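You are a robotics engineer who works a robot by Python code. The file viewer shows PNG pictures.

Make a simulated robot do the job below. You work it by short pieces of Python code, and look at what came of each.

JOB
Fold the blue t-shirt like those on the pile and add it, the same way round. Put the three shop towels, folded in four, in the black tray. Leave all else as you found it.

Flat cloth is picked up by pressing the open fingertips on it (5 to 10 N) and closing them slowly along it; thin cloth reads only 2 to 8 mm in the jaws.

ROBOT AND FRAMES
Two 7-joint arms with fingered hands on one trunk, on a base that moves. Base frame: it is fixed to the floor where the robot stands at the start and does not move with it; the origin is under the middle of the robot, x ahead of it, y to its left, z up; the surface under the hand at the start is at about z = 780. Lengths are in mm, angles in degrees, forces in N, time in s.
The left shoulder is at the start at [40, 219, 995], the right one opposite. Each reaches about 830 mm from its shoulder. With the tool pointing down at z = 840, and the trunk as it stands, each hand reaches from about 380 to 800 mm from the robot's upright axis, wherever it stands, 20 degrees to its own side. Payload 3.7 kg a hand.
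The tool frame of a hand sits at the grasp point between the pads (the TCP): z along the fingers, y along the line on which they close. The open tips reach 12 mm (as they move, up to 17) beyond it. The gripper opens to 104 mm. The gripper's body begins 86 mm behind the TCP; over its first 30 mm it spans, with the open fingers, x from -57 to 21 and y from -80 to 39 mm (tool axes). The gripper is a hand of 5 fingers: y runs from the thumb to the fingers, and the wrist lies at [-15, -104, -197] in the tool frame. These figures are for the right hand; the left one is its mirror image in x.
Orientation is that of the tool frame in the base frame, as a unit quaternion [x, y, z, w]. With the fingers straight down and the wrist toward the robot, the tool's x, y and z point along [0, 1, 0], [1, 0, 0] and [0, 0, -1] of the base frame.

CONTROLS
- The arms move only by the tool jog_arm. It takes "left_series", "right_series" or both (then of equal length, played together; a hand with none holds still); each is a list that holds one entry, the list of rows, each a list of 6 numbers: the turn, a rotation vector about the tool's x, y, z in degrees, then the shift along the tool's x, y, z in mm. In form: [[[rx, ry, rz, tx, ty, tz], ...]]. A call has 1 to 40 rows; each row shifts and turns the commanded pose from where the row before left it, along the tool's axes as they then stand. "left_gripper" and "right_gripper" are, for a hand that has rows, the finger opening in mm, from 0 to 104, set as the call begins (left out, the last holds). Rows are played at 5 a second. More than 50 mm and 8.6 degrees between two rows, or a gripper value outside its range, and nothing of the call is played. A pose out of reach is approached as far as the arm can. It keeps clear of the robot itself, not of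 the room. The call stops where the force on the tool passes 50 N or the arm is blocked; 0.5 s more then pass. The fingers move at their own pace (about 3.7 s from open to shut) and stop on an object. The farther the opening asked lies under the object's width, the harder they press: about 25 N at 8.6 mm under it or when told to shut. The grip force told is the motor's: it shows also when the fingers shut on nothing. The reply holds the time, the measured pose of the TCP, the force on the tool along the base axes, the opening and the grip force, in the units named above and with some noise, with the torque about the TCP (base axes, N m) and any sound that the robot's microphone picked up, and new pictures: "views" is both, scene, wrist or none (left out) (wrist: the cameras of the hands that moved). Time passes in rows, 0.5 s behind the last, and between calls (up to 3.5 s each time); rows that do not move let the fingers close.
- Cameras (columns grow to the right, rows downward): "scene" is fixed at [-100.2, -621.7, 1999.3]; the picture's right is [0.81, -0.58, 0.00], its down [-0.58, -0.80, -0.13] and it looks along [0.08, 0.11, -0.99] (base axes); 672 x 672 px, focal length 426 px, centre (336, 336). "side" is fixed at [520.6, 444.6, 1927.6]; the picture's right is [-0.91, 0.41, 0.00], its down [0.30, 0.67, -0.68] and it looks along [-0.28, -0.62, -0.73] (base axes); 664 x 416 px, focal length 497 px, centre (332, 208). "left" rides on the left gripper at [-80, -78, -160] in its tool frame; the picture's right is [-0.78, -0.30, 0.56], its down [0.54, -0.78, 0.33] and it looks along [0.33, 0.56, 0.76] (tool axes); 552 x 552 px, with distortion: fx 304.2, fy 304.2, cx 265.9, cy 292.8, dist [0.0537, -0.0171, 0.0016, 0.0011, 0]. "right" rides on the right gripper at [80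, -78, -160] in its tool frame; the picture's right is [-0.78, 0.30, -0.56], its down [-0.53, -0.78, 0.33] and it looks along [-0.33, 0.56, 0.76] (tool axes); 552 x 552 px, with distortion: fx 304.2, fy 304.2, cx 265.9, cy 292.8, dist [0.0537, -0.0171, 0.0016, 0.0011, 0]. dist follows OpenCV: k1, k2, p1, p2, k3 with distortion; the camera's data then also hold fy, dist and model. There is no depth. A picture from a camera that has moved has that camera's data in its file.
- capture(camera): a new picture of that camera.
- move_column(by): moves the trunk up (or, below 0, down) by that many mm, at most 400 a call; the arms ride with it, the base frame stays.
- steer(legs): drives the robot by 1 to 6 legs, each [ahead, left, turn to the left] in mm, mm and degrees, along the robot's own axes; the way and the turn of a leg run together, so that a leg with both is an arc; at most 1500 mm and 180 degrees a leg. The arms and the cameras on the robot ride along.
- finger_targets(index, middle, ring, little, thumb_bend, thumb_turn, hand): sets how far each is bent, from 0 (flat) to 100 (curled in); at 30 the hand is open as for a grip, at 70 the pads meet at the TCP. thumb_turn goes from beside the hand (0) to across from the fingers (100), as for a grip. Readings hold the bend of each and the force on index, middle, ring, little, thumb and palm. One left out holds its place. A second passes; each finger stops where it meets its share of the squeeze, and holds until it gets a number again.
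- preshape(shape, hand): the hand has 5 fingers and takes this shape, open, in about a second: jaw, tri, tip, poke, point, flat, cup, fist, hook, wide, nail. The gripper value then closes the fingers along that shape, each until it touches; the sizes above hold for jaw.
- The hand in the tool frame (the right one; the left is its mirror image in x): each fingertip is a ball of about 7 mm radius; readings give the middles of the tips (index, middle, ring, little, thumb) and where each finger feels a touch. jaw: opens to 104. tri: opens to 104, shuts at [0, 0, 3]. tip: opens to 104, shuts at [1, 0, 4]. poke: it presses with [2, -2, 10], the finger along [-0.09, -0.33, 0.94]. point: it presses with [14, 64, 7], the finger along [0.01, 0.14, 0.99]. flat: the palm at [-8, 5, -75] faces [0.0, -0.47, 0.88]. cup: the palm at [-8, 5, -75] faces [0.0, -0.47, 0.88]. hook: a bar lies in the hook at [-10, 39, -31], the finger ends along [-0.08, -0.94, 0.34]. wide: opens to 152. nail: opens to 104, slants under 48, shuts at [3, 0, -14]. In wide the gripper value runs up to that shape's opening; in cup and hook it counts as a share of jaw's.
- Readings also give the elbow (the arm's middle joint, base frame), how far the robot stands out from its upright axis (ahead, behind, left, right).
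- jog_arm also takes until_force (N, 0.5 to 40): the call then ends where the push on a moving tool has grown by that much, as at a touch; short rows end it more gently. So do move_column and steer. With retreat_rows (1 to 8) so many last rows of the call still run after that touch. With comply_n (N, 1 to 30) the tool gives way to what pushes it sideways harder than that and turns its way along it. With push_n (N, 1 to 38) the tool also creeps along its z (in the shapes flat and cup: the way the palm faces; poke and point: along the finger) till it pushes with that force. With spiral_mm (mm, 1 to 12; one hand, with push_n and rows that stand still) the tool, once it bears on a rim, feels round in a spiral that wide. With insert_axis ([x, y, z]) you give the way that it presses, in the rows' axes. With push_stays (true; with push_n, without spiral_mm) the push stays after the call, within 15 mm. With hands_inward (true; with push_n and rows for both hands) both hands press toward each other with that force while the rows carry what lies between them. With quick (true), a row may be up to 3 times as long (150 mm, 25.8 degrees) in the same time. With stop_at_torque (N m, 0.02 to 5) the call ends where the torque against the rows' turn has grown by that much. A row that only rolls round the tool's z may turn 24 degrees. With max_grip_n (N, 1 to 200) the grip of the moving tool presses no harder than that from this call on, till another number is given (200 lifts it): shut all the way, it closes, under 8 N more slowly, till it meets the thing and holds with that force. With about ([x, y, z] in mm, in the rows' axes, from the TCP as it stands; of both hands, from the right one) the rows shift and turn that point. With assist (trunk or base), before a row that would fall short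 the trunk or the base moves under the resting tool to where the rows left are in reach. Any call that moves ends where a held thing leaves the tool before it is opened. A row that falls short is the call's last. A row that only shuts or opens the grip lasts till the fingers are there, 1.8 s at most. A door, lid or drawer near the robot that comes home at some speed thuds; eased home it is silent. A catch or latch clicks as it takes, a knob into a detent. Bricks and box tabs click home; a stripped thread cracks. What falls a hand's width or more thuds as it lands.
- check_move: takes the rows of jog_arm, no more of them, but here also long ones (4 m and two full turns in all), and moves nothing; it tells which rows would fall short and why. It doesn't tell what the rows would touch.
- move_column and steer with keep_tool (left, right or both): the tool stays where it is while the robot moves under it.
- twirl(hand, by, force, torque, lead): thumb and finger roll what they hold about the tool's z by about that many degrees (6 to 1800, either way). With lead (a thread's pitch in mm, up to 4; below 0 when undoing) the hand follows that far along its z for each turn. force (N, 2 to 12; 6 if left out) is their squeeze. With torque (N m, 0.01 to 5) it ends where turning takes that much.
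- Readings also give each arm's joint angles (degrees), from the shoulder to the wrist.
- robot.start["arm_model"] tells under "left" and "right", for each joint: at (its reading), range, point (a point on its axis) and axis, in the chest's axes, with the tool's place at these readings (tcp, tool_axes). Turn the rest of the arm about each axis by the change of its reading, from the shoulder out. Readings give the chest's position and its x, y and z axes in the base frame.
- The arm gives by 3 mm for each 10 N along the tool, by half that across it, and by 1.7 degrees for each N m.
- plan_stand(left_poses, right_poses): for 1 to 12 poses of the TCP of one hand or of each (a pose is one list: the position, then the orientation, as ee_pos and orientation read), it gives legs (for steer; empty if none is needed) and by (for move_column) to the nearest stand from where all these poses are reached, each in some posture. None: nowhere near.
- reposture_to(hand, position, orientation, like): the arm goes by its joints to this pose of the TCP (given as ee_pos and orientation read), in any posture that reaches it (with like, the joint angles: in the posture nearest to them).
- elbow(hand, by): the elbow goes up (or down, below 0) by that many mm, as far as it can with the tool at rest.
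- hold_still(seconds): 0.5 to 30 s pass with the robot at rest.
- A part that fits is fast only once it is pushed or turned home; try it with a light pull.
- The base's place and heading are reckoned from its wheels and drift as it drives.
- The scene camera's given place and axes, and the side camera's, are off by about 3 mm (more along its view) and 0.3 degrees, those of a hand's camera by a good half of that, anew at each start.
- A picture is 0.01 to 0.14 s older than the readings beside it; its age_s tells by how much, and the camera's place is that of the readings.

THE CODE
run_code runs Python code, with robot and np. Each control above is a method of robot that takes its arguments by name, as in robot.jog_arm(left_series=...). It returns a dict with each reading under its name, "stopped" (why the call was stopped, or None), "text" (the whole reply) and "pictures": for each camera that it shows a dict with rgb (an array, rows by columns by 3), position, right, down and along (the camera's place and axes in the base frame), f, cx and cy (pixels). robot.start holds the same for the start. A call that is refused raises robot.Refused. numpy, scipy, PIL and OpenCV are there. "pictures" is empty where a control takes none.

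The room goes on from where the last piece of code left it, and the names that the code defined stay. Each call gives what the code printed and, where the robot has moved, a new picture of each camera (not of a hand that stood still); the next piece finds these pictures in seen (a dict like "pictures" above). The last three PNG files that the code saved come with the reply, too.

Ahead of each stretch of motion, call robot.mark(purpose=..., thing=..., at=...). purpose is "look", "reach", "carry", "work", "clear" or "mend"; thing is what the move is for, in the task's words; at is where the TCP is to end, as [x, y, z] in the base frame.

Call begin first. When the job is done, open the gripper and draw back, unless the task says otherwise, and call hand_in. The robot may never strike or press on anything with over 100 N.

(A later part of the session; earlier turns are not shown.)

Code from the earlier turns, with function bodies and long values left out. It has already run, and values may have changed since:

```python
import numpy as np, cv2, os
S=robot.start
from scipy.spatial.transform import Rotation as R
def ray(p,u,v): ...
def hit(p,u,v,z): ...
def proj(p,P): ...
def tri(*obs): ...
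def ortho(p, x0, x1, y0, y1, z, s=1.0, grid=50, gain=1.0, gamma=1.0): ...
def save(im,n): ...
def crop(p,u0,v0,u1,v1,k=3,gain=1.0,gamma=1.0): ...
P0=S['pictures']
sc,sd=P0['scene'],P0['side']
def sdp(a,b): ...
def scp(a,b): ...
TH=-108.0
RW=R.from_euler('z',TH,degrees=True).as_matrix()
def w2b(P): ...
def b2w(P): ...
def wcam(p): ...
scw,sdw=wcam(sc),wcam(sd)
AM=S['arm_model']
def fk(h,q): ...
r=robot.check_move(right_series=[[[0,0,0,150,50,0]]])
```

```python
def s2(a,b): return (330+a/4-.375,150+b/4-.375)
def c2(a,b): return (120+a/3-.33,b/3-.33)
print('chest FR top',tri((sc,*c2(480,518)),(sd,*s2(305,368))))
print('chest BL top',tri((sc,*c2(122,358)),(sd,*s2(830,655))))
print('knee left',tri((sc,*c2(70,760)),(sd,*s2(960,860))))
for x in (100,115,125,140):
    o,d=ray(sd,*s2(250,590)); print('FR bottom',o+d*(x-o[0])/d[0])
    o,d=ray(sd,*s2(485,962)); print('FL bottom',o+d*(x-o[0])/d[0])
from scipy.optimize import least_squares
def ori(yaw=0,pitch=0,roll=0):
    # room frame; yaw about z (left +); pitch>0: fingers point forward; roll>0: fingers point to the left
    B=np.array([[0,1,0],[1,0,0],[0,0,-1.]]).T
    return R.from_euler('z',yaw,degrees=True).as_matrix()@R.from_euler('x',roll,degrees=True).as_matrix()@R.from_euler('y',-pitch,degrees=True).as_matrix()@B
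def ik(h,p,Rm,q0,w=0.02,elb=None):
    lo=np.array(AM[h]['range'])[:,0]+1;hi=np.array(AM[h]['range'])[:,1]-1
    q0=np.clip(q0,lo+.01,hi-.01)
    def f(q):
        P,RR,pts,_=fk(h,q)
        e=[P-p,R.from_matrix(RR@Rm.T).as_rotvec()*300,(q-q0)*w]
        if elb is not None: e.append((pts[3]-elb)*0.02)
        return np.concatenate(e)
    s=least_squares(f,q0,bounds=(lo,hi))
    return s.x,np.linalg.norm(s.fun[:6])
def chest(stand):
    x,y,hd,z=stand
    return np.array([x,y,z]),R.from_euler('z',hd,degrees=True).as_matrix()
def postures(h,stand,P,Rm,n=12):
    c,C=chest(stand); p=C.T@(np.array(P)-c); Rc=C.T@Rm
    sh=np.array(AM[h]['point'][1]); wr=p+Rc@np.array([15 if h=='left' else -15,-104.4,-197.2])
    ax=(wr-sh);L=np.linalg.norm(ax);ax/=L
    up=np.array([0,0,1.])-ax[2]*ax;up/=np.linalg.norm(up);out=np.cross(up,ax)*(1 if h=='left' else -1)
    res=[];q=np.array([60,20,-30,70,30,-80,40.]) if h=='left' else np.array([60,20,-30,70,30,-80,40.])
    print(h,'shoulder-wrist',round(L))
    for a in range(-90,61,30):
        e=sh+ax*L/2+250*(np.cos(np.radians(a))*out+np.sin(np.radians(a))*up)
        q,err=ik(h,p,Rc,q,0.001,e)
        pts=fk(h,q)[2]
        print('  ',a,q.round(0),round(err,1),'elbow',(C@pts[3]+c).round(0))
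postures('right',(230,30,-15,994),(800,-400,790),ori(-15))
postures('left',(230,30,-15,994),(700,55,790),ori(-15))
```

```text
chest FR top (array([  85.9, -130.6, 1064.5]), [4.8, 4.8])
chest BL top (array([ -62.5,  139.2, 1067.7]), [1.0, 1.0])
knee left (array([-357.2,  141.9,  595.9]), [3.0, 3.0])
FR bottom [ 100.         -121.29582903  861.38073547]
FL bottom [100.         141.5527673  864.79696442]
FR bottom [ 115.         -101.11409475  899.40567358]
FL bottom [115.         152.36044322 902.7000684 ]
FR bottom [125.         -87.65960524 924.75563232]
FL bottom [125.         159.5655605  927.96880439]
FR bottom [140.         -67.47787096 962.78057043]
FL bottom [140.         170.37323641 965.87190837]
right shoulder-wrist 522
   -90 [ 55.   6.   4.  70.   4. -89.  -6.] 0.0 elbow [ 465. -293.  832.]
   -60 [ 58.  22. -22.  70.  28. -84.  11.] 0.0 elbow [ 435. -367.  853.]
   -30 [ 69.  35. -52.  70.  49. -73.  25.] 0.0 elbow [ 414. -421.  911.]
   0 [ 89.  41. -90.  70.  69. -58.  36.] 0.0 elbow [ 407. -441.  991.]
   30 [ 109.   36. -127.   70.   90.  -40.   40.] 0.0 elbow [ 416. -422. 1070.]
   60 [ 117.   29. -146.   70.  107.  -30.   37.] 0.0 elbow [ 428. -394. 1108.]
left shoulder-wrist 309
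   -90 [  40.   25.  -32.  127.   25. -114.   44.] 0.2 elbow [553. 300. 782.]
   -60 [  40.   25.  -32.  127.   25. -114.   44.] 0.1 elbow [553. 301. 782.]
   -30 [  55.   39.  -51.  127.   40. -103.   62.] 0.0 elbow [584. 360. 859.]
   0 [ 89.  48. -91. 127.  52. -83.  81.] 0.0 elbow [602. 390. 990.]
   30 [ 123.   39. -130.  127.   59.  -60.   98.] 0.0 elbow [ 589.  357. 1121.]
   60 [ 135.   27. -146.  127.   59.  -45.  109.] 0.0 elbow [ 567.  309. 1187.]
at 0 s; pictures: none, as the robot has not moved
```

```python
from scipy.spatial.transform import Slerp
st=dict(S); PIC={k:v for k,v in P0.items()}
CORR=np.zeros(3)   # told room frame -> true room frame: shift x,y and turn (deg) about the origin
def Rz(a): return R.from_euler('z',a,degrees=True).as_matrix()
def t2w(P): return Rz(CORR[2])@b2w(P)+np.array([CORR[0],CORR[1],0])
def t2wR(M): return Rz(CORR[2])@RW.T@M
def w2t(P): return w2b(Rz(-CORR[2])@(np.asarray(P,float)-np.array([CORR[0],CORR[1],0])))
def w2tR(M): return RW@Rz(-CORR[2])@M
def cam(name,p=None):
    p=PIC[name] if p is None else p
    if name in('scene','side'): return wcam(p)
    q=dict(p);q['position']=t2w(p['position'])
    for k in('right','down','along'): q[k]=t2wR(np.array(p[k]))
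    return q
def grab(*names):
    for n in names: PIC[n]=robot.capture(camera=n)['pictures'][n]
    return [cam(n) for n in names]
def pose(h): return t2w(st[h+'_ee_pos']), t2wR(R.from_quat(st[h+'_orientation']).as_matrix())
def ypr(M):
    B=np.array([[0,1,0],[1,0,0],[0,0,-1.]]).T
    a=R.from_matrix(M@B.T).as_euler('ZXY',degrees=True); return np.array([a[0],-a[2],a[1]])
def stand():
    c=t2w(st['chest position']);x,y,hd=st['robot x, y, heading'];b=t2w([x,y,0])
    return np.array([b[0],b[1],hd-TH+CORR[2],c[2]])
def tips(h):
    P,M=pose(h);return np.array(st[h+'_fingertips'])@M.T+P
def show(r=None,hs=('left','right')):
    print('t',st['time'],'stand',stand().round(1),'out',st.get('stands out'), 'STOPPED: '+str(st['stopped']) if st.get('stopped') else '')
    for h in hs:
        P,M=pose(h)
        print(h,P.round(1),'ypr',ypr(M).round(1),'F',b2w(st[h+'_wrist_force']).round(1),'w',st[h+'_grip_width'],'g',st[h+'_grip_force'],'ff',st[h+'_finger forces'],'elb',t2w(st[h+'_elbow']).round(0),'q',np.round(st[h+'_joint angles']).astype(int).tolist())
KNOWN=set(S.keys())
def upd(r,quiet=False):
    st.update({k:v for k,v in r.items() if k!='pictures'});PIC.update(r.get('pictures',{}))
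    for l in r['text'].split('\n'):
        if l.split(':')[0] not in KNOWN: print('  >',l[:300])
    if not quiet: show()
    return r
def mark(purpose,thing,at): robot.mark(purpose=purpose,thing=thing,at=[float(round(v)) for v in w2t(at)])
def torows(P,M,seq):
    rows=[]
    for Q,N in seq:
        rows.append([float(x) for x in np.concatenate([np.degrees(R.from_matrix(M.T@N).as_rotvec()),M.T@(np.asarray(Q)-P)])]);P,M=np.asarray(Q,float),N
    return rows
from scipy.interpolate import PchipInterpolator
def curve(wps):
    Ps=np.array([w[0] for w in wps],float);Rs=R.from_matrix(np.array([w[1] for w in wps]))
    return Ps,Rs
def plan(ways,step=35,astep=6,n=None,ease=True,start=None):
    # ways: {hand:[(P,M),...]} same number of waypoints per hand; common smooth timing
    W={h:curve([start[h] if start else pose(h)]+list(w)) for h,w in ways.items()}
    seg=np.max([np.maximum(np.linalg.norm(np.diff(Ps,axis=0),axis=1)/step,np.degrees((Rs[:-1].inv()*Rs[1:]).magnitude())/astep) for Ps,Rs in W.values()],axis=0)+1e-3
    T=np.concatenate([[0],np.cumsum(seg)])
    if n is None: n=int(np.ceil(T[-1]*(1.15 if ease else 1)))+(1 if ease else 0)
    n=max(n,1)
    if ease and n>=4:
        v=np.ones(n);v[0]=v[-1]=.45
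        if n>=8: v[1]=v[-2]=.8
        ts=np.cumsum(v)/v.sum()*T[-1]
    else: ts=np.arange(1,n+1)/n*T[-1]
    ts=np.minimum(ts,T[-1])
    return {h:list(zip(PchipInterpolator(T,Ps)(ts),Slerp(T,Rs)(ts).as_matrix())) for h,(Ps,Rs) in W.items()}
def body(h,q,sd_):
    c,C=chest(sd_);p,M,pts,_=fk(h,q);s=1 if h=='right' else -1
    L=[('sh',pts[1],65),('elb',pts[3],62),('fore',pts[4],50),('fore',(pts[4]+pts[5])/2,45),('up',(pts[1]+pts[3])/2,52),('wr',pts[5],58),
       ('cam',p+M@[80*s,-78,-160],26),('palm',p+M@[-18*s,-10,-100],45),('lf',p+M@[-48*s,35,-40],14),('if',p+M@[10*s,35,-40],14)]
    return [(n,C@x+c,r) for n,x,r in L]
def clear(h,q,sd_):
    best=(1e9,'')
    for n,x,r in body(h,q,sd_):
        ds={'Rwall':x[1]+473,'Lwall':722-x[1],'Fwall':1415-x[0]}
        if n not in('lf','if'):
            ds['table']=np.hypot(max(640-x[0],0),max(x[2]-781,0))
            ds['shelf']=np.hypot(max(431-x[1],0),max(x[2]-781,0))
        for k,d in ds.items():
            if d-r<best[0]: best=(round(d-r),n+'-'+k)
    return best
def sim(seqs,sd_=None,q0=None,every=2):
    sd_=stand() if sd_ is None else sd_;c,C=chest(sd_);out={}
    for h,seq in seqs.items():
        q=np.array(st[h+'_joint angles'] if q0 is None else q0[h],float);worst=(1e9,'');me=0
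        for i,(P,M) in enumerate(seq):
            if i%every and i<len(seq)-1: continue
            q,e=ik(h,C.T@(P-c),C.T@M,q);me=max(me,e);cl=clear(h,q,sd_)
            if cl[0]<worst[0]: worst=cl+(i,)
        print('sim',h,len(seq),'rows; clearance',worst,'ikerr',round(me,1),'q',q.round(0),'elb',(C@fk(h,q)[2][3]+c).round(0));out[h]=q
    return out
def chk(seqs):
    r=robot.check_move(**{h+'_series':[torows(*pose(h),s)] for h,s in seqs.items()})
    print('check:',' | '.join(l for l in r['text'].split('\n') if 'fingertips at' not in l)); return r
def run(seqs,grip=None,quiet=False,**kw):
    a={h+'_series':[torows(*pose(h),s)] for h,s in seqs.items()}
    for h,g in (grip or {}).items(): a[h+'_gripper']=g
    return upd(robot.jog_arm(**a,**kw),quiet)
def leg_to(x,y,hd,frm=None):
    s=stand() if frm is None else frm;d=Rz(-s[2])[:2,:2]@np.array([x-s[0],y-s[1]]);th=np.radians(hd-s[2])
    k=np.sinc(th/2/np.pi);v=Rz(-np.degrees(th)/2)[:2,:2]@d/k
    return [float(v[0]),float(v[1]),float(hd-s[2])]
show()
sd0=stand();sd0[3]+=130
c,C=chest(sd0)
pt=np.array([470,-250,-150.]);Mt=ori(0)
qR,e=ik('right',pt,Mt,np.array([35,15,-10,100,10,-90,0.]),0.02);print(qR.round(),e,fk('right',qR)[2][3])
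q0=np.array(st['right_joint angles'])
for t in np.linspace(0,1,9):
    q=q0+(qR-q0)*t;p=fk('right',q)[0];print((C@p+c).round(),clear('right',q,sd0))
print('foot',hit(scw,278,98,0))
```

```text
t 0.0 stand [ -2.4  -2.3 108.1 994.3] out [570.0, 430.0, 320.0, 580.0] 
left [-121.8  474.5  939.7] ypr [107.8  -0.2  -0.3] F [0. 0. 0.] w 103.6 g 0.0 ff [0.0, 0.0, 0.0, 0.0, 0.0, 0.1] elb [-359.  253. 1040.] q [97, 11, -72, 96, 62, -103, 76]
right [ 359.4  448.7 1015.7] ypr [1.082e+02 1.000e-01 2.000e-01] F [0. 0. 0.] w 103.6 g 0.0 ff [0.0, 0.0, 0.0, 0.0, 0.1, 0.0] elb [ 503.  113. 1077.] q [56, 114, -24, 108, 110, -79, 8]
[  42.   33.  -13.  122.   38. -114.   29.] 0.014210798559899285 [ 233.07615185 -388.60290865 -183.72616508]
[ 352.  445. 1148.] (215, 'lf-Lwall')
[ 330.  468. 1113.] (189, 'lf-Lwall')
[ 304.  488. 1081.] (166, 'lf-Lwall')
[ 274.  505. 1054.] (148, 'lf-Lwall')
[ 240.  519. 1030.] (135, 'lf-Lwall')
[ 203.  527. 1010.] (127, 'lf-Lwall')
[165. 531. 995.] (125, 'lf-Lwall')
[126. 529. 983.] (129, 'lf-Lwall')
[ 89. 522. 974.] (122, 'elb-shelf')
foot [-885.62614339  268.99889897    0.        ]
at 0 s; pictures: none, as the robot has not moved
```

```python
def foldpts(P0_,P1_,hfac=0.42,n=6,zend=None):
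    P0_=np.array(P0_,float);P1_=np.array(P1_,float);L=np.linalg.norm((P1_-P0_)[:2]);out=[]
    for k in range(1,n+1):
        t=k/n;s=(1-np.cos(np.pi*t))/2*0.6+0.4*t
        P=P0_+(P1_-P0_)*s;P[2]+=hfac*L*(0.65*np.sin(np.pi*t)+0.35*(1-abs(2*s-1)));out.append(P)
    return out
for z in (1060,1120,1170):
    print('trunk',z)
    A=np.array([240,60,-15,z])
    l0=np.array([690,55,794.]);r0=np.array([797,-390,794.]);l1=np.array([570,80,805.]);r1=np.array([677,-365,800.])
    lw=[(l1,ori(-10,-15))]+[(p,ori(-10,-15)) for p in foldpts(l1,[968,80,805])]
    rw=[(r1,ori(-15))]+[(p,ori(-15,-5)) for p in foldpts(r1,[861,-365,805])]
    sq=plan({'left':lw,'right':rw},start={'left':(l0,ori(-10)),'right':(r0,ori(-15))})
    q=sim(sq,A,{'left':[60,40,-50,110,40,-100,60],'right':[50,15,-10,80,10,-90,0]})
    B=np.array([490,20,-15,z])
    l0=np.array([1240,80,794.]);r0=np.array([1135,-365,794.])
    lw=[(l0,ori(-10))]+[(p,ori(-10,10)) for p in foldpts(l0,[846,80,810])]
    rw=[(r0,ori(-15))]+[(p,ori(-15,10)) for p in foldpts(r0,[951,-365,810])]
    sq=plan({'left':lw,'right':rw},start={'left':(l0+[0,0,5],ori(-10)),'right':(r0+[0,0,5],ori(-15))})
    q=sim(sq,B,{'left':[70,20,-30,40,30,-60,20],'right':[70,10,-10,40,10,-70,0]})
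```

```text
trunk 1060
sim left 23 rows; clearance (60, 'elb-table', 0) ikerr 0.0 q [ 82.   8. -63.  18.  58. -69.  15.] elb [ 646.  205. 1028.]
sim right 23 rows; clearance (18, 'lf-Rwall', 0) ikerr 0.0 q [ 66.   8.  -9.  40.  13. -73.  -0.] elb [ 497. -277.  952.]
sim left 19 rows; clearance (68, 'palm-table', 18) ikerr 46.9 q [  67.   42.  -90.  143.   24. -107.   98.] elb [859. 352. 963.]
sim right 19 rows; clearance (-26, 'elb-table', 14) ikerr 0.0 q [ 25.  15.  -2. 111.  13. -88.   7.] elb [ 595. -319.  793.]
trunk 1120
sim left 23 rows; clearance (68, 'palm-table', 0) ikerr 3.2 q [ 79.   3. -55.   8.  51. -61.  10.] elb [ 638.  181. 1069.]
sim right 23 rows; clearance (18, 'lf-Rwall', 0) ikerr 0.0 q [ 63.   7.  -9.  34.  12. -64.  -1.] elb [ 493. -272.  997.]
sim left 19 rows; clearance (66, 'elb-table', 14) ikerr 24.7 q [  30.   44.  -70.  143.   -4. -101.   79.] elb [760. 390. 914.]
sim right 19 rows; clearance (21, 'elb-table', 14) ikerr 0.0 q [ 19.  15.  -3. 107.  12. -78.   7.] elb [ 564. -310.  837.]
trunk 1170
sim left 23 rows; clearance (68, 'palm-table', 0) ikerr 11.5 q [ 74.   3. -51.   8.  46. -56.  10.] elb [ 633.  182. 1094.]
sim right 23 rows; clearance (18, 'lf-Rwall', 0) ikerr 0.0 q [ 64.   6.  -9.  21.  13. -54.  -3.] elb [ 497. -266. 1053.]
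sim left 19 rows; clearance (69, 'palm-table', 0) ikerr 0.0 q [  3.  39. -51. 140. -16. -89.  64.] elb [658. 398. 915.]
sim right 19 rows; clearance (39, 'lf-Rwall', 0) ikerr 0.0 q [ 15.  15.  -4. 102.  11. -68.   7.] elb [ 545. -302.  879.]
at 0 s; pictures: none, as the robot has not moved
```

```python
mark('reach','blue t-shirt',[797,-390,900])
upd(robot.move_column(by=125))
sd0=stand();c,C=chest(sd0)
pt=np.array([505,-245,-175.]);Mt=ori(0)
qR,e=ik('right',pt,Mt,np.array([35,10,-5,100,5,-95,0.]),0.02);print(qR.round(),e,fk('right',qR)[2][3])
def repost(h,P,M,like=None):
    a=dict(hand=h,position=[float(v) for v in w2t(P)],orientation=[float(v) for v in R.from_matrix(w2tR(M)).as_quat()])
    if like is not None: a['like']=[float(v) for v in like]
    return upd(robot.reposture_to(**a))
repost('right',C@pt+c,C@Mt,qR)
```

```text
t 2.2 stand [  -2.4   -2.3  108.1 1118.8] out [570.0, 370.0, 320.0, 580.0] 
left [-122.   475.6 1063.1] ypr [107.8  -0.3  -0.2] F [0.2 0.2 0.2] w 103.6 g 0.0 ff [0.0, 0.0, 0.1, 0.0, 0.0, 0.0] elb [-359.  254. 1164.] q [97, 11, -72, 96, 62, -103, 76]
right [ 359.9  449.3 1140.1] ypr [1.082e+02 1.000e-01 2.000e-01] F [ 0.3 -1.  -0.2] w 103.6 g 0.0 ff [0.0, 0.0, 0.1, 0.0, 0.1, 0.1] elb [ 503.  113. 1201.] q [56, 114, -24, 108, 110, -80, 8]
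[  39.   17.   -4.  115.   19. -114.   12.] 0.010965862005686614 [ 245.80268492 -310.42098364 -222.05615248]
t 5.7 stand [  -2.4   -2.3  108.1 1119.3] out [580.0, 370.0, 320.0, 510.0] 
left [-121.7  475.2 1064.2] ypr [107.8  -0.3  -0.3] F [ 0.2 -0.2  0.1] w 103.6 g 0.1 ff [0.1, 0.1, 0.1, 0.0, 0.1, 0.0] elb [-358.  254. 1166.] q [97, 11, -72, 96, 62, -103, 77]
right [ 73.6 554.1 944.1] ypr [ 1.083e+02 -1.000e-01 -2.000e-01] F [-0.1 -0.4  0.1] w 103.6 g 0.1 ff [0.0, 0.0, 0.1, 0.1, 0.1, 0.0] elb [335. 352. 974.] q [48, 43, -30, 116, 43, -100, 39]
at 6 s; pictures: scene, right, left, side
```

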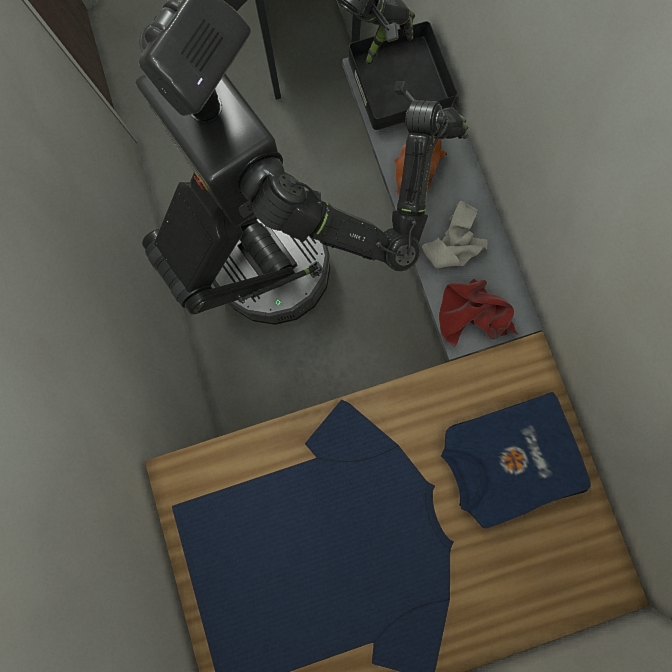

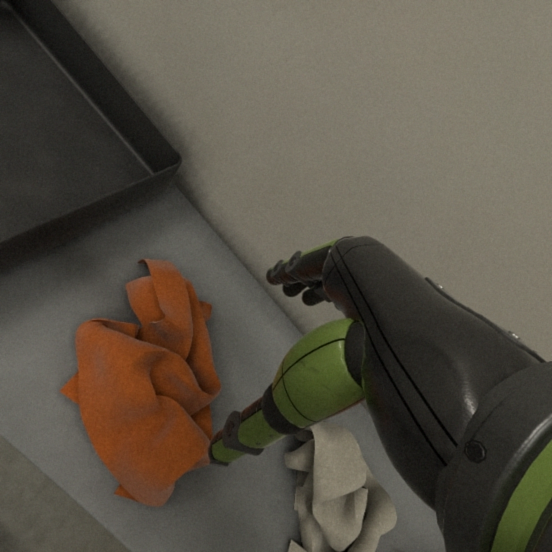

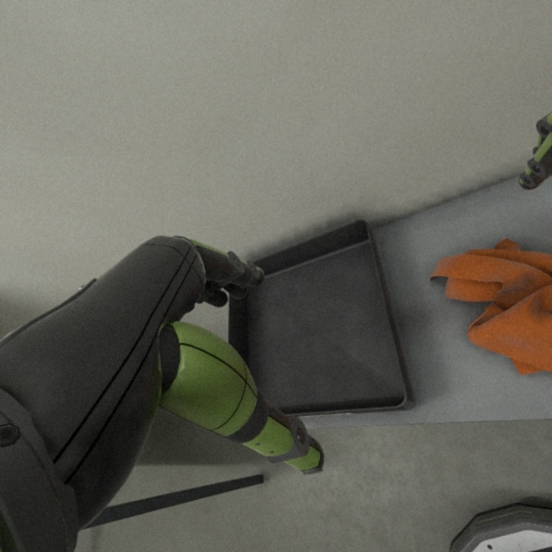

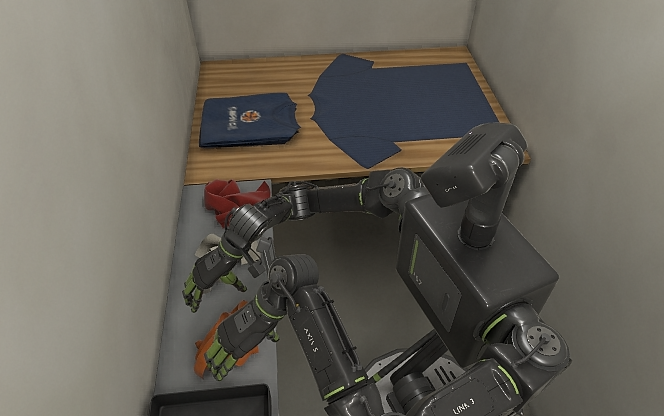

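```python
PA={k:cam(k,seen[k]) for k in seen}; PS={k:cam(k,P0[k]) for k in P0}
lg=leg_to(110,45,50);print(lg)
r=upd(robot.steer(legs=[lg]))
```

```text
[70.74496551670897, -105.87509821022296, -58.099999999999994]
t 8.8 stand [ 114.1   49.2   50.1 1119.5] out [580.0, 370.0, 320.0, 510.0] 
left [ 450.   406.9 1064.4] ypr [50.2 -0.3 -0.3] F [ 0.1 -0.1  0. ] w 103.6 g 0.1 ff [0.0, 0.0, 0.0, 0.0, 0.0, 0.1] elb [ 137.  487. 1166.] q [97, 11, -72, 96, 62, -103, 77]
right [621.5 283.9 944.5] ypr [50.8 -0.1 -0.2] F [-0.7 -0.  -0.3] w 103.6 g 0.0 ff [0.0, 0.0, 0.0, 0.1, 0.0, 0.0] elb [592. -45. 974.] q [49, 43, -30, 116, 43, -100, 39]
at 9 s; pictures: scene, right, left, side
```

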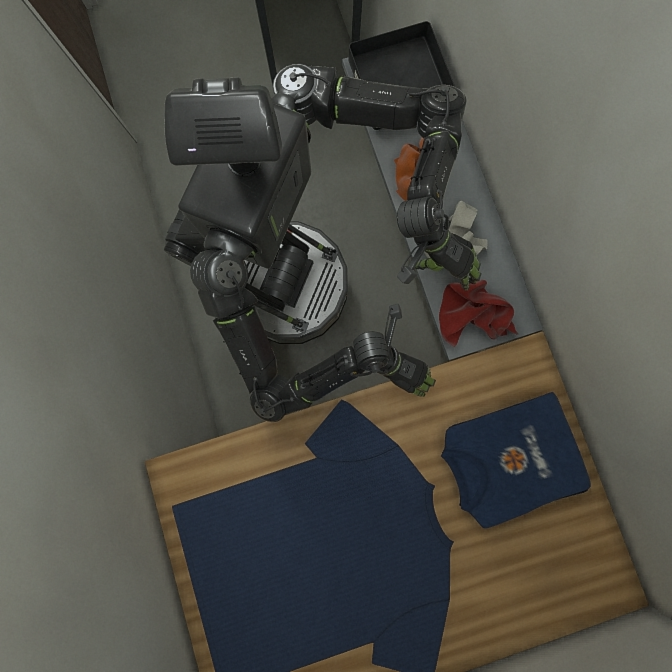

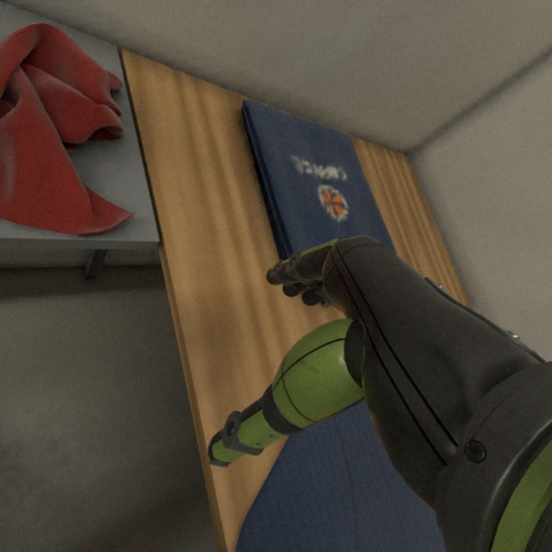

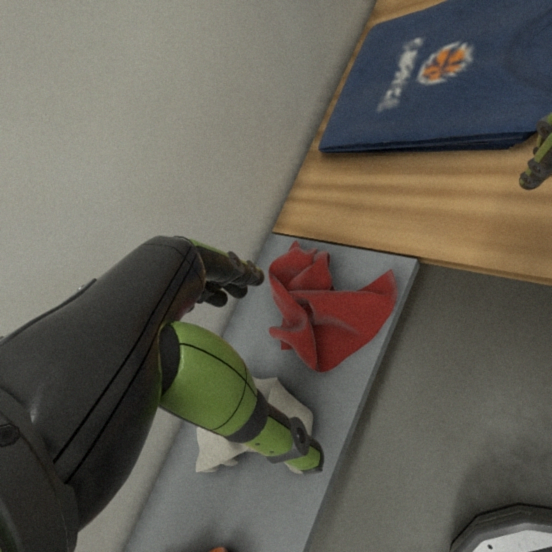

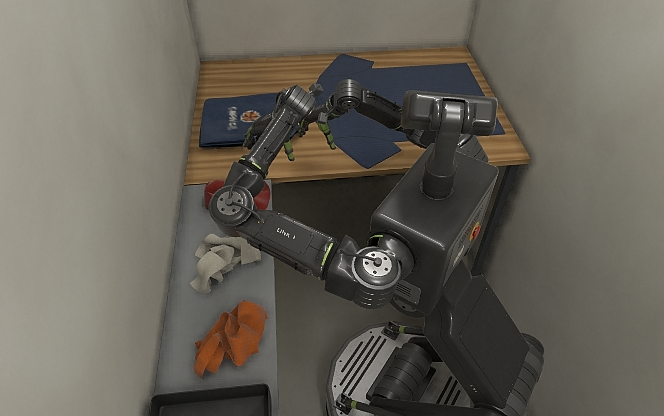

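```python
PB={k:cam(k,seen[k]) for k in seen}
save(crop(PB['left'],300,0,552,200,4,1.8,0.8),'a')
save(crop(PB['right'],220,80,420,280,4,2.0,0.8),'b')
r=upd(robot.steer(legs=[leg_to(268,82,-10)]))
```

```text
t 12.0 stand [ 268.9   80.1  -11.7 1119.2] out [580.0, 370.0, 320.0, 510.0] 
left [ 743.8  -44.9 1064.5] ypr [-11.5  -0.2  -0.3] F [ 0.   0.  -0.2] w 103.6 g 0.0 ff [0.0, 0.0, 0.1, 0.0, 0.0, 0.0] elb [ 666.  269. 1166.] q [97, 11, -72, 96, 62, -103, 77]
right [ 716.6 -254.   944.7] ypr [-10.9  -0.1  -0.3] F [-0.3  0.4  0. ] w 103.6 g 0.1 ff [0.0, 0.0, 0.0, 0.0, 0.0, 0.0] elb [ 413. -383.  974.] q [49, 43, -30, 116, 43, -100, 39]
at 12 s; pictures: scene, right, left, side, a.png, b.png
```

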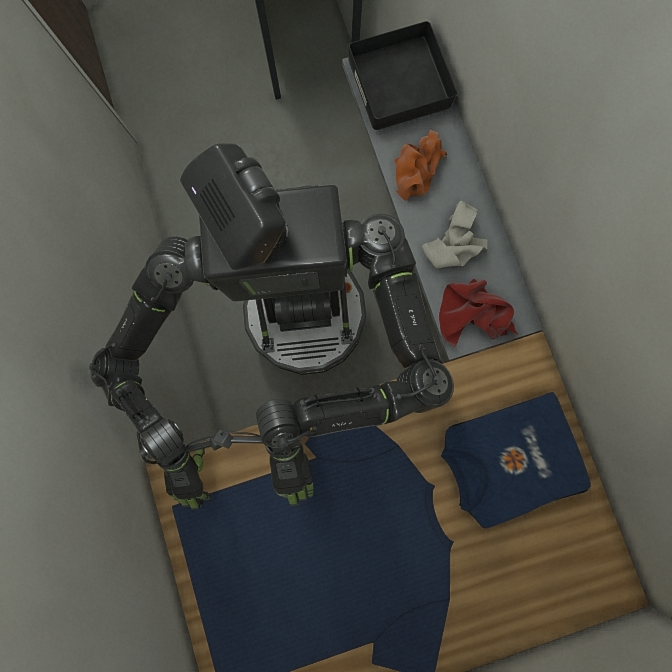

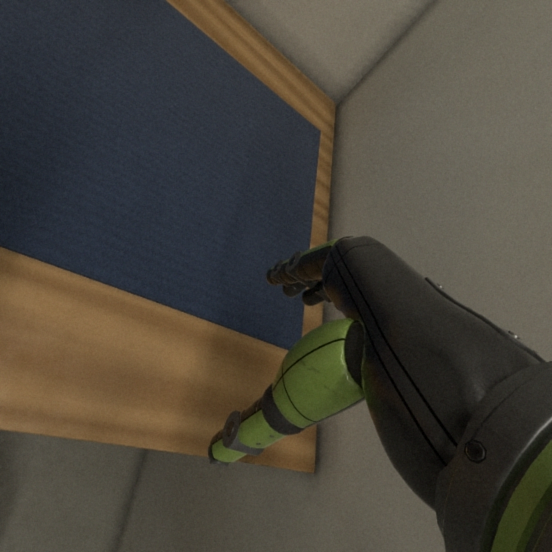

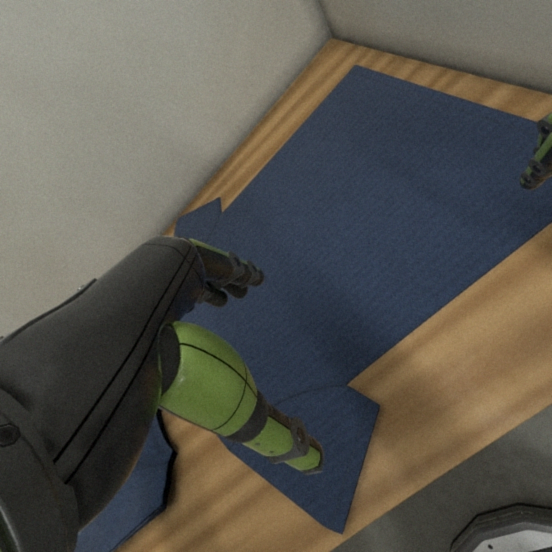

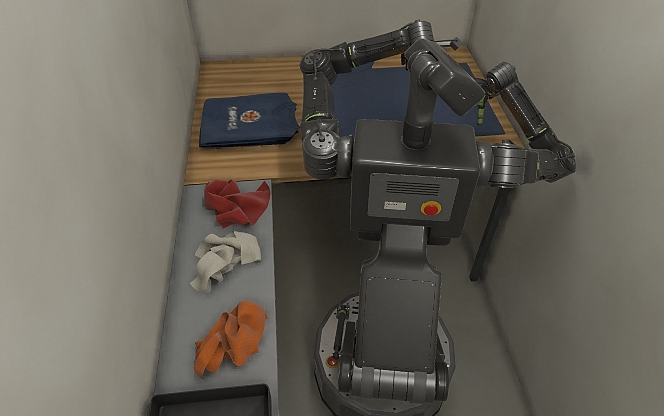

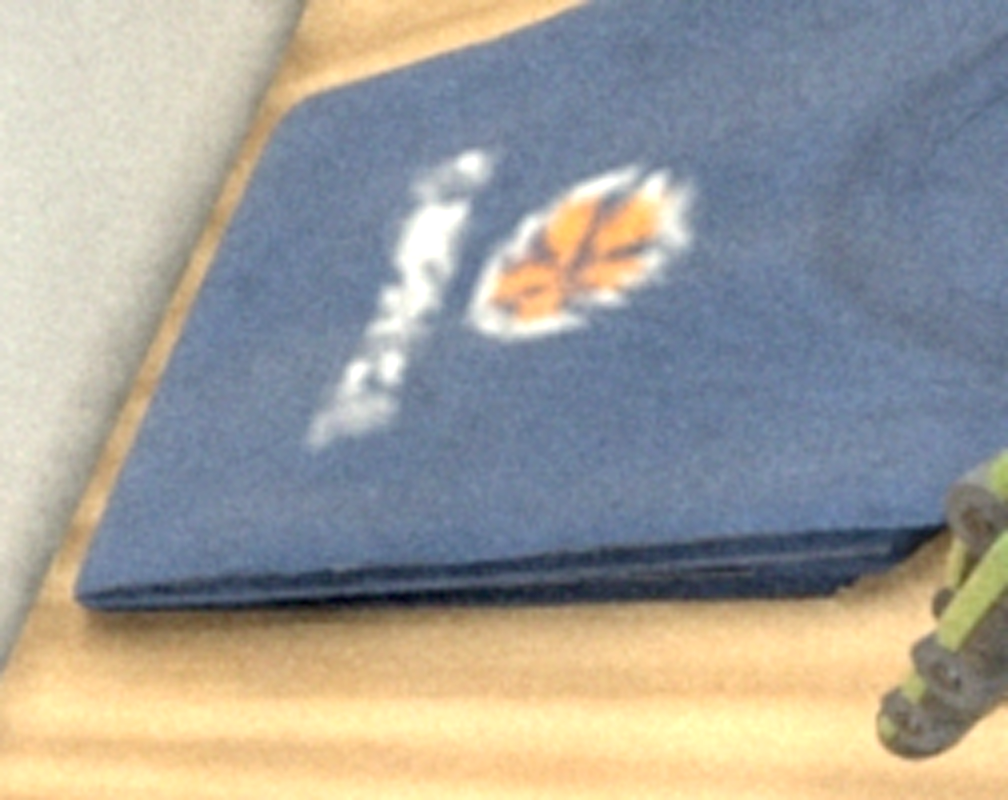

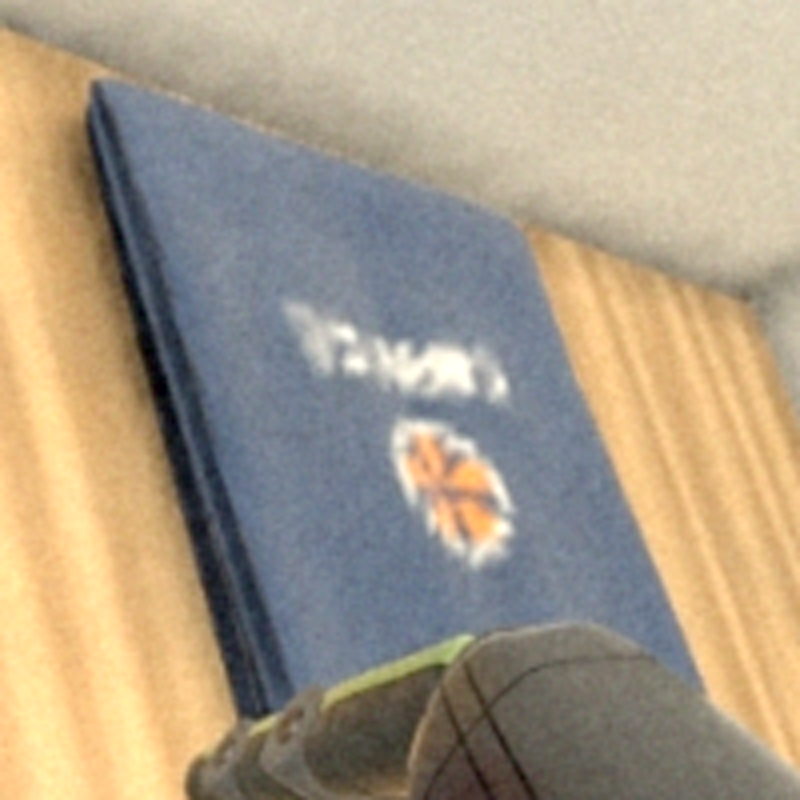

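```python
def handmask(name):
    m=np.full((552,552),255,np.uint8)
    poly=np.array([[255,255],[345,222],[390,228],[552,335],[552,552],[430,552],[355,420],[300,445],[215,478],[195,450],[225,400],[275,345],[290,315],[255,290]])
    if name=='left': poly=np.stack([np.where(poly[:,0]>=552,0,531-poly[:,0]),poly[:,1]],1)
    cv2.fillPoly(m,[poly.astype(np.int32)],0);return m
def wood(rgb):
    f=cv2.GaussianBlur(rgb.astype(np.float32),(0,0),0.7);return np.clip(((f[...,0]-f[...,2])/(f.sum(-1)+10)+0.12)/0.35,0,1)
def samp(img,uv):
    return cv2.remap(img,uv[...,0].astype(np.float32),uv[...,1].astype(np.float32),cv2.INTER_LINEAR,borderValue=-1)
from scipy.optimize import minimize
def robomask(p,extra=25):
    m=np.ones(p['rgb'].shape[:2],np.float32)
    for h in('left','right'):
        B=body(h,st[h+'_joint angles'],stand());P,M=pose(h)
        B=B+[('t',t,15) for t in tips(h)]+[('m',(B[5][1]+B[7][1])/2,50),('m',(B[5][1]+B[6][1])/2,25),('m',(B[4][1]+B[1][1])/2,55),('m',P+M@[0,-45,-45],25)]
        for n,x,r in B:
            d=(x-p['position'])@p['along']
            if d>120:
                u=proj(p,x)
                if abs(u).max()<3000: cv2.circle(m,(int(u[0]),int(u[1])),int((r+extra)*p['f']/d),0,-1)
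    return m
def register(names=('left','right'),z=782,apply=False,ref=None):
    ref=cam('scene');rw=wood(ref['rgb']);rm=robomask(ref)
    X,Y=np.meshgrid(np.arange(430,1400,3.),np.arange(-465,720,3.),indexing='ij');G=np.stack([X,Y,np.full_like(X,z)],-1)
    ok=((X>628)|(Y>440))&~((X>770)&(X<1130)&(Y>290))&~((X<625)&(X>0))
    uv=proj(ref,G);A=cv2.GaussianBlur(samp(rw,uv),(0,0),1.0);ok&=cv2.erode((samp(rm,uv)>0.99).astype(np.uint8),np.ones((5,5)))>0
    s=stand();piv=np.array([s[0],s[1],0]);data=[]
    for n in names:
        p=cam(n);w=wood(p['rgb']);m=(handmask(n)>0).astype(np.float32)
        u=proj(p,G);o=ok&(cv2.erode((samp(m,u)>0.99).astype(np.uint8),np.ones((11,11)))>0)&(np.linalg.norm(G-p['position'],axis=-1)<650)
        data.append((p,w,o))
    def cost(x,dd=data):
        Gt=(G-piv-[x[0],x[1],0])@Rz(x[2]/10)+piv;c=0
        for p,w,o in dd:
            Bm=cv2.GaussianBlur(samp(w,proj(p,Gt)),(0,0),1.3)[o];a=A[o]
            if len(a)>100: c+=1-np.corrcoef(a,Bm)[0,1]
        return c
    res=None
    for dd,nm in [([d],n) for d,n in zip(data,names)]+([(data,'both')] if len(names)>1 else []):
        f=(lambda x:cost(x,dd)+1e-5*x[2]**2+1e-7*(x[0]**2+x[1]**2))
        res=minimize(f,[0,0,0.],method='Nelder-Mead',options=dict(initial_simplex=np.array([[0,0,0],[6,0,0],[0,6,0],[0,0,6.]]),xatol=.2,fatol=1e-5))
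        P=pose(nm)[0] if nm!='both' else (pose('left')[0]+pose('right')[0])/2
        print(nm,'dx,dy,deg',np.round([res.x[0],res.x[1],res.x[2]/10],2),'cost',round(f([0,0,0]),4),'->',round(res.fun,4),'shift at hand',(Rz(res.x[2]/10)@(P-piv)+piv+[res.x[0],res.x[1],0]-P).round(1))
    if apply: addcorr(res.x[0],res.x[1],res.x[2]/10)
    return res.x
def addcorr(dx,dy,a,piv=None):
    s=stand();piv=np.array([s[0],s[1],0]) if piv is None else np.array([piv[0],piv[1],0.])
    t=Rz(a)@(np.array([CORR[0],CORR[1],0])-piv)+piv+[dx,dy,0];CORR[:2]=t[:2];CORR[2]+=a;print('CORR',CORR.round(2))
PIC.update(seen)
register()
save(np.hstack([ortho(cam('left'),600,1100,-500,300,783,0.8,50,1.5),ortho(cam('right'),600,1100,-500,300,783,0.8,50,1.8)]),'a')
```

```text
left dx,dy,deg [-3.83 -0.81 -0.11] cost 0.0101 -> 0.0006 shift at hand [-4.1 -1.8  0. ]
right dx,dy,deg [ -9.2  -11.56  -0.21] cost 0.1537 -> 0.0247 shift at hand [-10.4 -13.2   0. ]
both dx,dy,deg [ 7.76 27.86 -2.76] cost 0.1638 -> 0.0515 shift at hand [-3.8  5.9  0. ]
at 12 s; pictures: a.png
```

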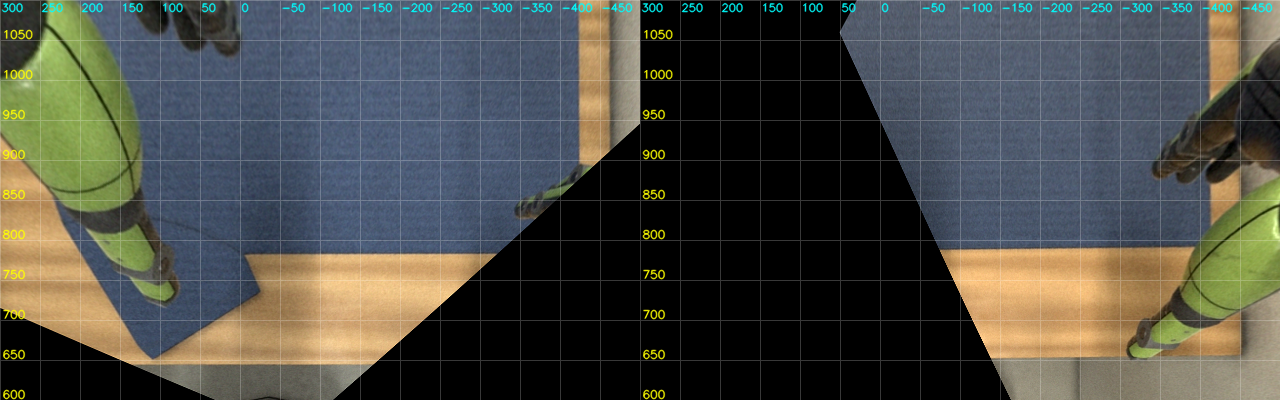

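```python
for n in('left','right','scene'):
    r=robot.capture(camera=n);upd(r,True);print(n,r['pictures'][n]['age_s'],r['pictures'][n]['position'],seen[n]['position'])
show()
register()
register(z=778)
register(z=772)
```

```text
> taken
left 0.044 [-303.5 -588.1 1225.3] [-303.5 -588.1 1225.3]
  > taken
right 0.045 [-355.  -574.8 1105.4] [-355.  -574.8 1105.4]
  > taken
scene 0.018 [-100.2 -621.7 1999.3] [-100.2 -621.7 1999.3]
t 12.0 stand [ 268.9   80.1  -11.7 1119.2] out [580.0, 370.0, 320.0, 510.0] 
left [ 743.8  -44.9 1064.5] ypr [-11.5  -0.2  -0.3] F [ 0.   0.  -0.2] w 103.6 g 0.0 ff [0.0, 0.0, 0.1, 0.0, 0.0, 0.0] elb [ 666.  269. 1166.] q [97, 11, -72, 96, 62, -103, 77]
right [ 716.6 -254.   944.7] ypr [-10.9  -0.1  -0.3] F [-0.3  0.4  0. ] w 103.6 g 0.1 ff [0.0, 0.0, 0.0, 0.0, 0.0, 0.0] elb [ 413. -383.  974.] q [49, 43, -30, 116, 43, -100, 39]
left dx,dy,deg [-3.83 -0.89 -0.11] cost 0.0103 -> 0.0006 shift at hand [-4.1 -1.8  0. ]
right dx,dy,deg [ -8.84 -10.65  -0.27] cost 0.1543 -> 0.0249 shift at hand [-10.4 -12.8   0. ]
both dx,dy,deg [ 7.52 27.16 -2.72] cost 0.1646 -> 0.0515 shift at hand [-3.9  5.6 -0. ]
left dx,dy,deg [-4.49  0.23 -0.1 ] cost 0.0112 -> 0.0006 shift at hand [-4.7 -0.6 -0. ]
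right dx,dy,deg [-10.    -8.93  -0.29] cost 0.1426 -> 0.025 shift at hand [-11.7 -11.2   0. ]
both dx,dy,deg [ 5.74 26.26 -2.53] cost 0.1538 -> 0.0516 shift at hand [-4.9  6.1 -0. ]
left dx,dy,deg [-5.5   1.97 -0.11] cost 0.0165 -> 0.0007 shift at hand [-5.7  1.   0. ]
right dx,dy,deg [-12.43  -8.41  -0.18] cost 0.1279 -> 0.0252 shift at hand [-13.5  -9.8   0. ]
both dx,dy,deg [ 4.12 27.13 -2.45] cost 0.1444 -> 0.0518 shift at hand [-6.1  7.7  0. ]
at 12 s; pictures: none, as the robot has not moved
```

```python
def overlay(p,pts=(),lines=(),box=None,k=2,gain=1.5,gamma=0.9):
    H,W=p['rgb'].shape[:2];u0,v0,u1,v1=box or (0,0,W,H);u0=max(0,u0);v0=max(0,v0)
    im=np.ascontiguousarray(crop(p,u0,v0,u1,v1,k,gain,gamma))
    f=lambda P:((proj(p,P)-[u0,v0]+.5)*k-.5)
    for L in lines:
        L=np.array(L,float);Q=np.concatenate([np.linspace(a,b,30) for a,b in zip(L[:-1],L[1:])]);U=f(Q)
        for a,b in zip(U[:-1],U[1:]):
            if abs(a).max()<4000 and abs(b).max()<4000 and np.linalg.norm(a-b)<150: cv2.line(im,tuple(np.round(a).astype(int).tolist()),tuple(np.round(b).astype(int).tolist()),(255,255,0),1,cv2.LINE_AA)
    for P in pts:
        u=f(np.array(P,float))
        if abs(u).max()<4000: cv2.circle(im,tuple(np.round(u).astype(int).tolist()),3,(255,0,255),1,cv2.LINE_AA)
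    return im
TAB=[[640,-467,781],[640,719,781],[1412,719,781],[1412,-467,781],[640,-467,781]];SH=[[635,719,780],[635,431,780],[-430,431,780]]
SHIRT=[[779,-10,783],[779,-427,783],[1273,-427,783],[1273,-10,783]]
T=list(tips('left'))+list(tips('right'))
save(np.hstack([overlay(cam('left'),T,[TAB,SH,SHIRT],k=1),overlay(cam('right'),T,[TAB,SH,SHIRT],k=1)]),'a')
save(np.vstack([np.hstack([overlay(PS['left'],[],[TAB,SH,SHIRT],k=1),overlay(PS['right'],[],[TAB,SH,SHIRT],k=1)]),np.hstack([overlay(PB['left'],[],[TAB,SH,SHIRT],k=1),overlay(PB['right'],[],[TAB,SH,SHIRT],k=1)])]),'b')
save(overlay(cam('scene'),T+[t2w(st['right_elbow']),t2w(st['left_elbow'])],[TAB],(80,330,460,530),3),'c')
```

```text
at 12 s; pictures: a.png, b.png, c.png
```

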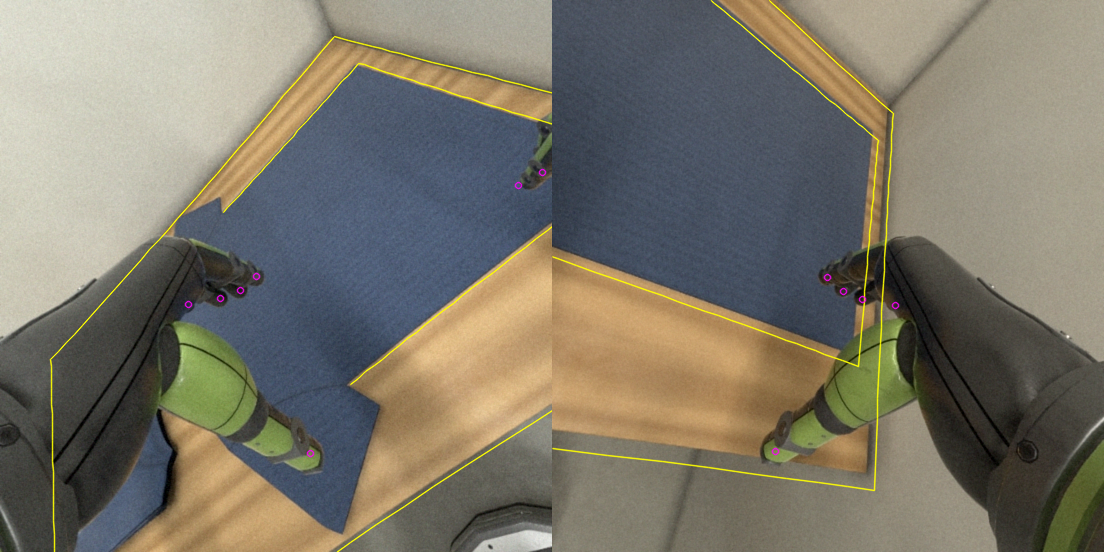

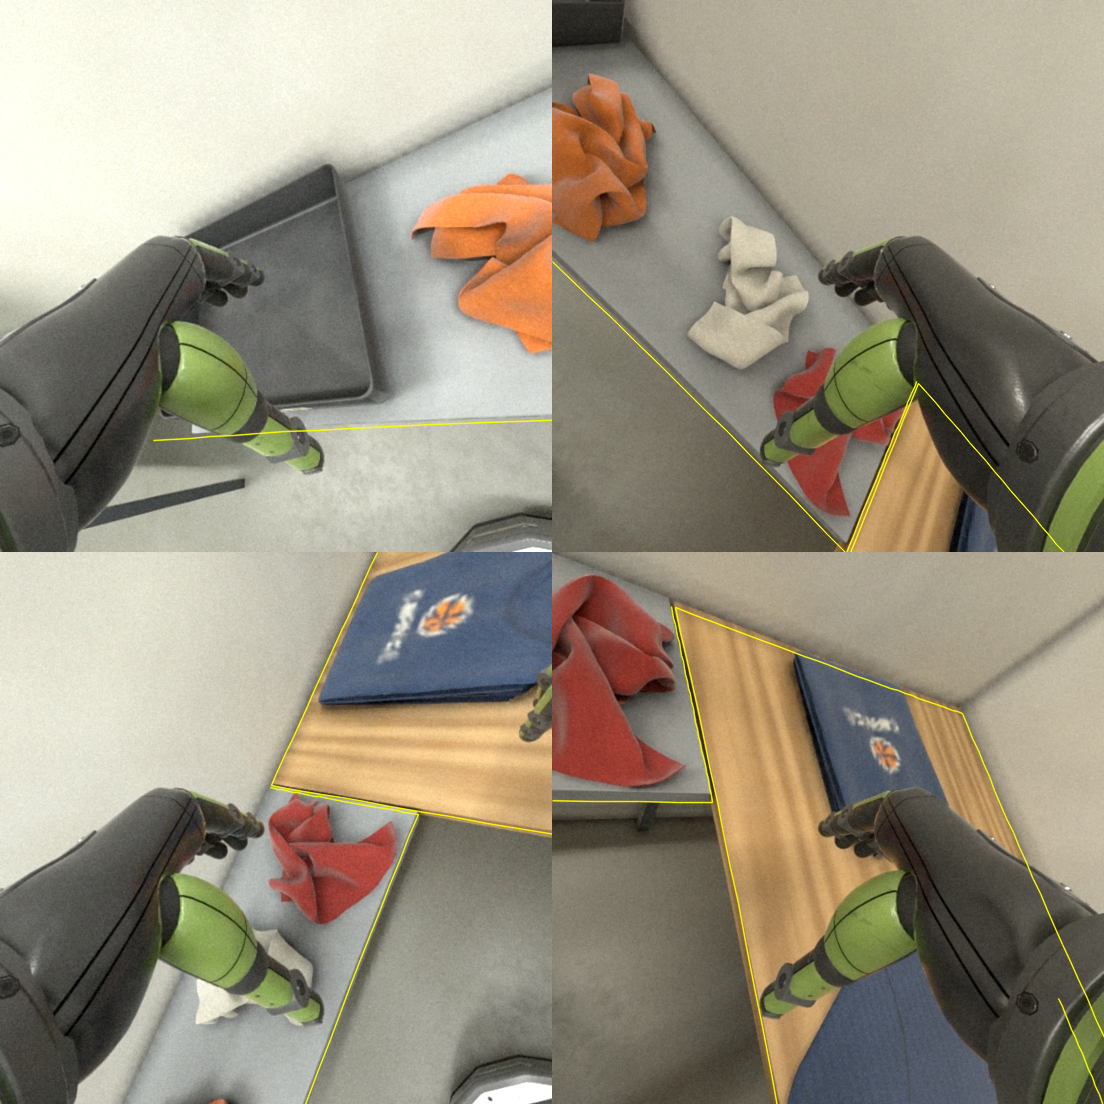

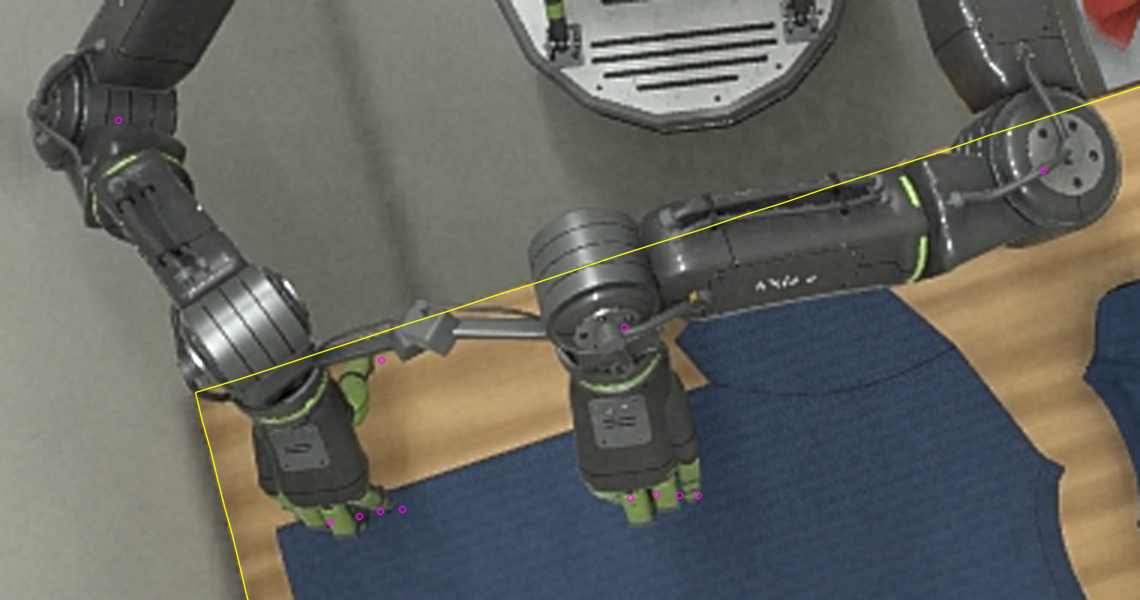

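```python
OFF={'left':np.zeros(3),'right':np.zeros(3)}
def cam(name,p=None):
    p=PIC[name] if p is None else p
    if name in('scene','side'): return wcam(p)
    q=dict(p);q['position']=t2w(p['position'])+OFF[name]
    for k in('right','down','along'): q[k]=t2wR(np.array(p[k]))
    return q
def pose(h): return t2w(st[h+'_ee_pos'])+OFF[h], t2wR(R.from_quat(st[h+'_orientation']).as_matrix())
addcorr(-4,-3,0);OFF['right']=np.array([-6,-9.,0]);OFF['left']=np.array([0,1.,0])
print('elbow outer',hit(cam('scene'),90,365,1010),hit(cam('scene'),96,350,1000))
def body(h,q,sd_):
    c,C=chest(sd_);p,M,pts,ax=fk(h,q);s=1 if h=='right' else -1
    L=[('sh',pts[1],65),('elb',pts[3]+ax[3]*32,56),('fore',pts[4],52),('fore',(pts[4]+pts[5])/2,45),('up',(pts[1]+pts[3])/2,52),('wr',pts[5],60),
       ('cam',p+M@[80*s,-78,-160],26),('palm',p+M@[-18*s,-10,-100],45),('lf',p+M@[-48*s,35,-40],14),('if',p+M@[10*s,35,-40],14),('elb',pts[3]-ax[3]*32,56)]
    return [(n,C@x+c+OFF[h],r) for n,x,r in L]
print(clear('right',st['right_joint angles'],stand()))
r=upd(robot.elbow(hand='right',by=-70))
print(clear('right',st['right_joint angles'],stand()))
```

```text
CORR [-4. -3.  0.]
elbow outer [ 388.97559934 -428.25971782 1010.        ] [ 356.48059732 -411.8462077  1000.        ]
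(3, 'elb-Rwall')
t 13.3 stand [ 264.9   77.1  -11.7 1119.3] out [580.0, 370.0, 320.0, 410.0] 
left [ 740.1  -47.7 1064.3] ypr [-11.5  -0.3  -0.3] F [-0.4  0.4  0.1] w 103.6 g 0.0 ff [0.1, 0.1, 0.1, 0.1, 0.0, 0.0] elb [ 662.  265. 1166.] q [97, 11, -72, 96, 62, -103, 76]
right [ 706.9 -266.5  944.5] ypr [-11.1   0.1  -0.2] F [-0.4  0.2 -0.3] w 103.6 g 0.1 ff [0.0, 0.0, 0.0, 0.0, 0.0, 0.1] elb [ 438. -305.  909.] q [40, 23, -10, 116, 26, -112, 20]
(75, 'elb-Rwall')
at 13 s; pictures: scene, side
```

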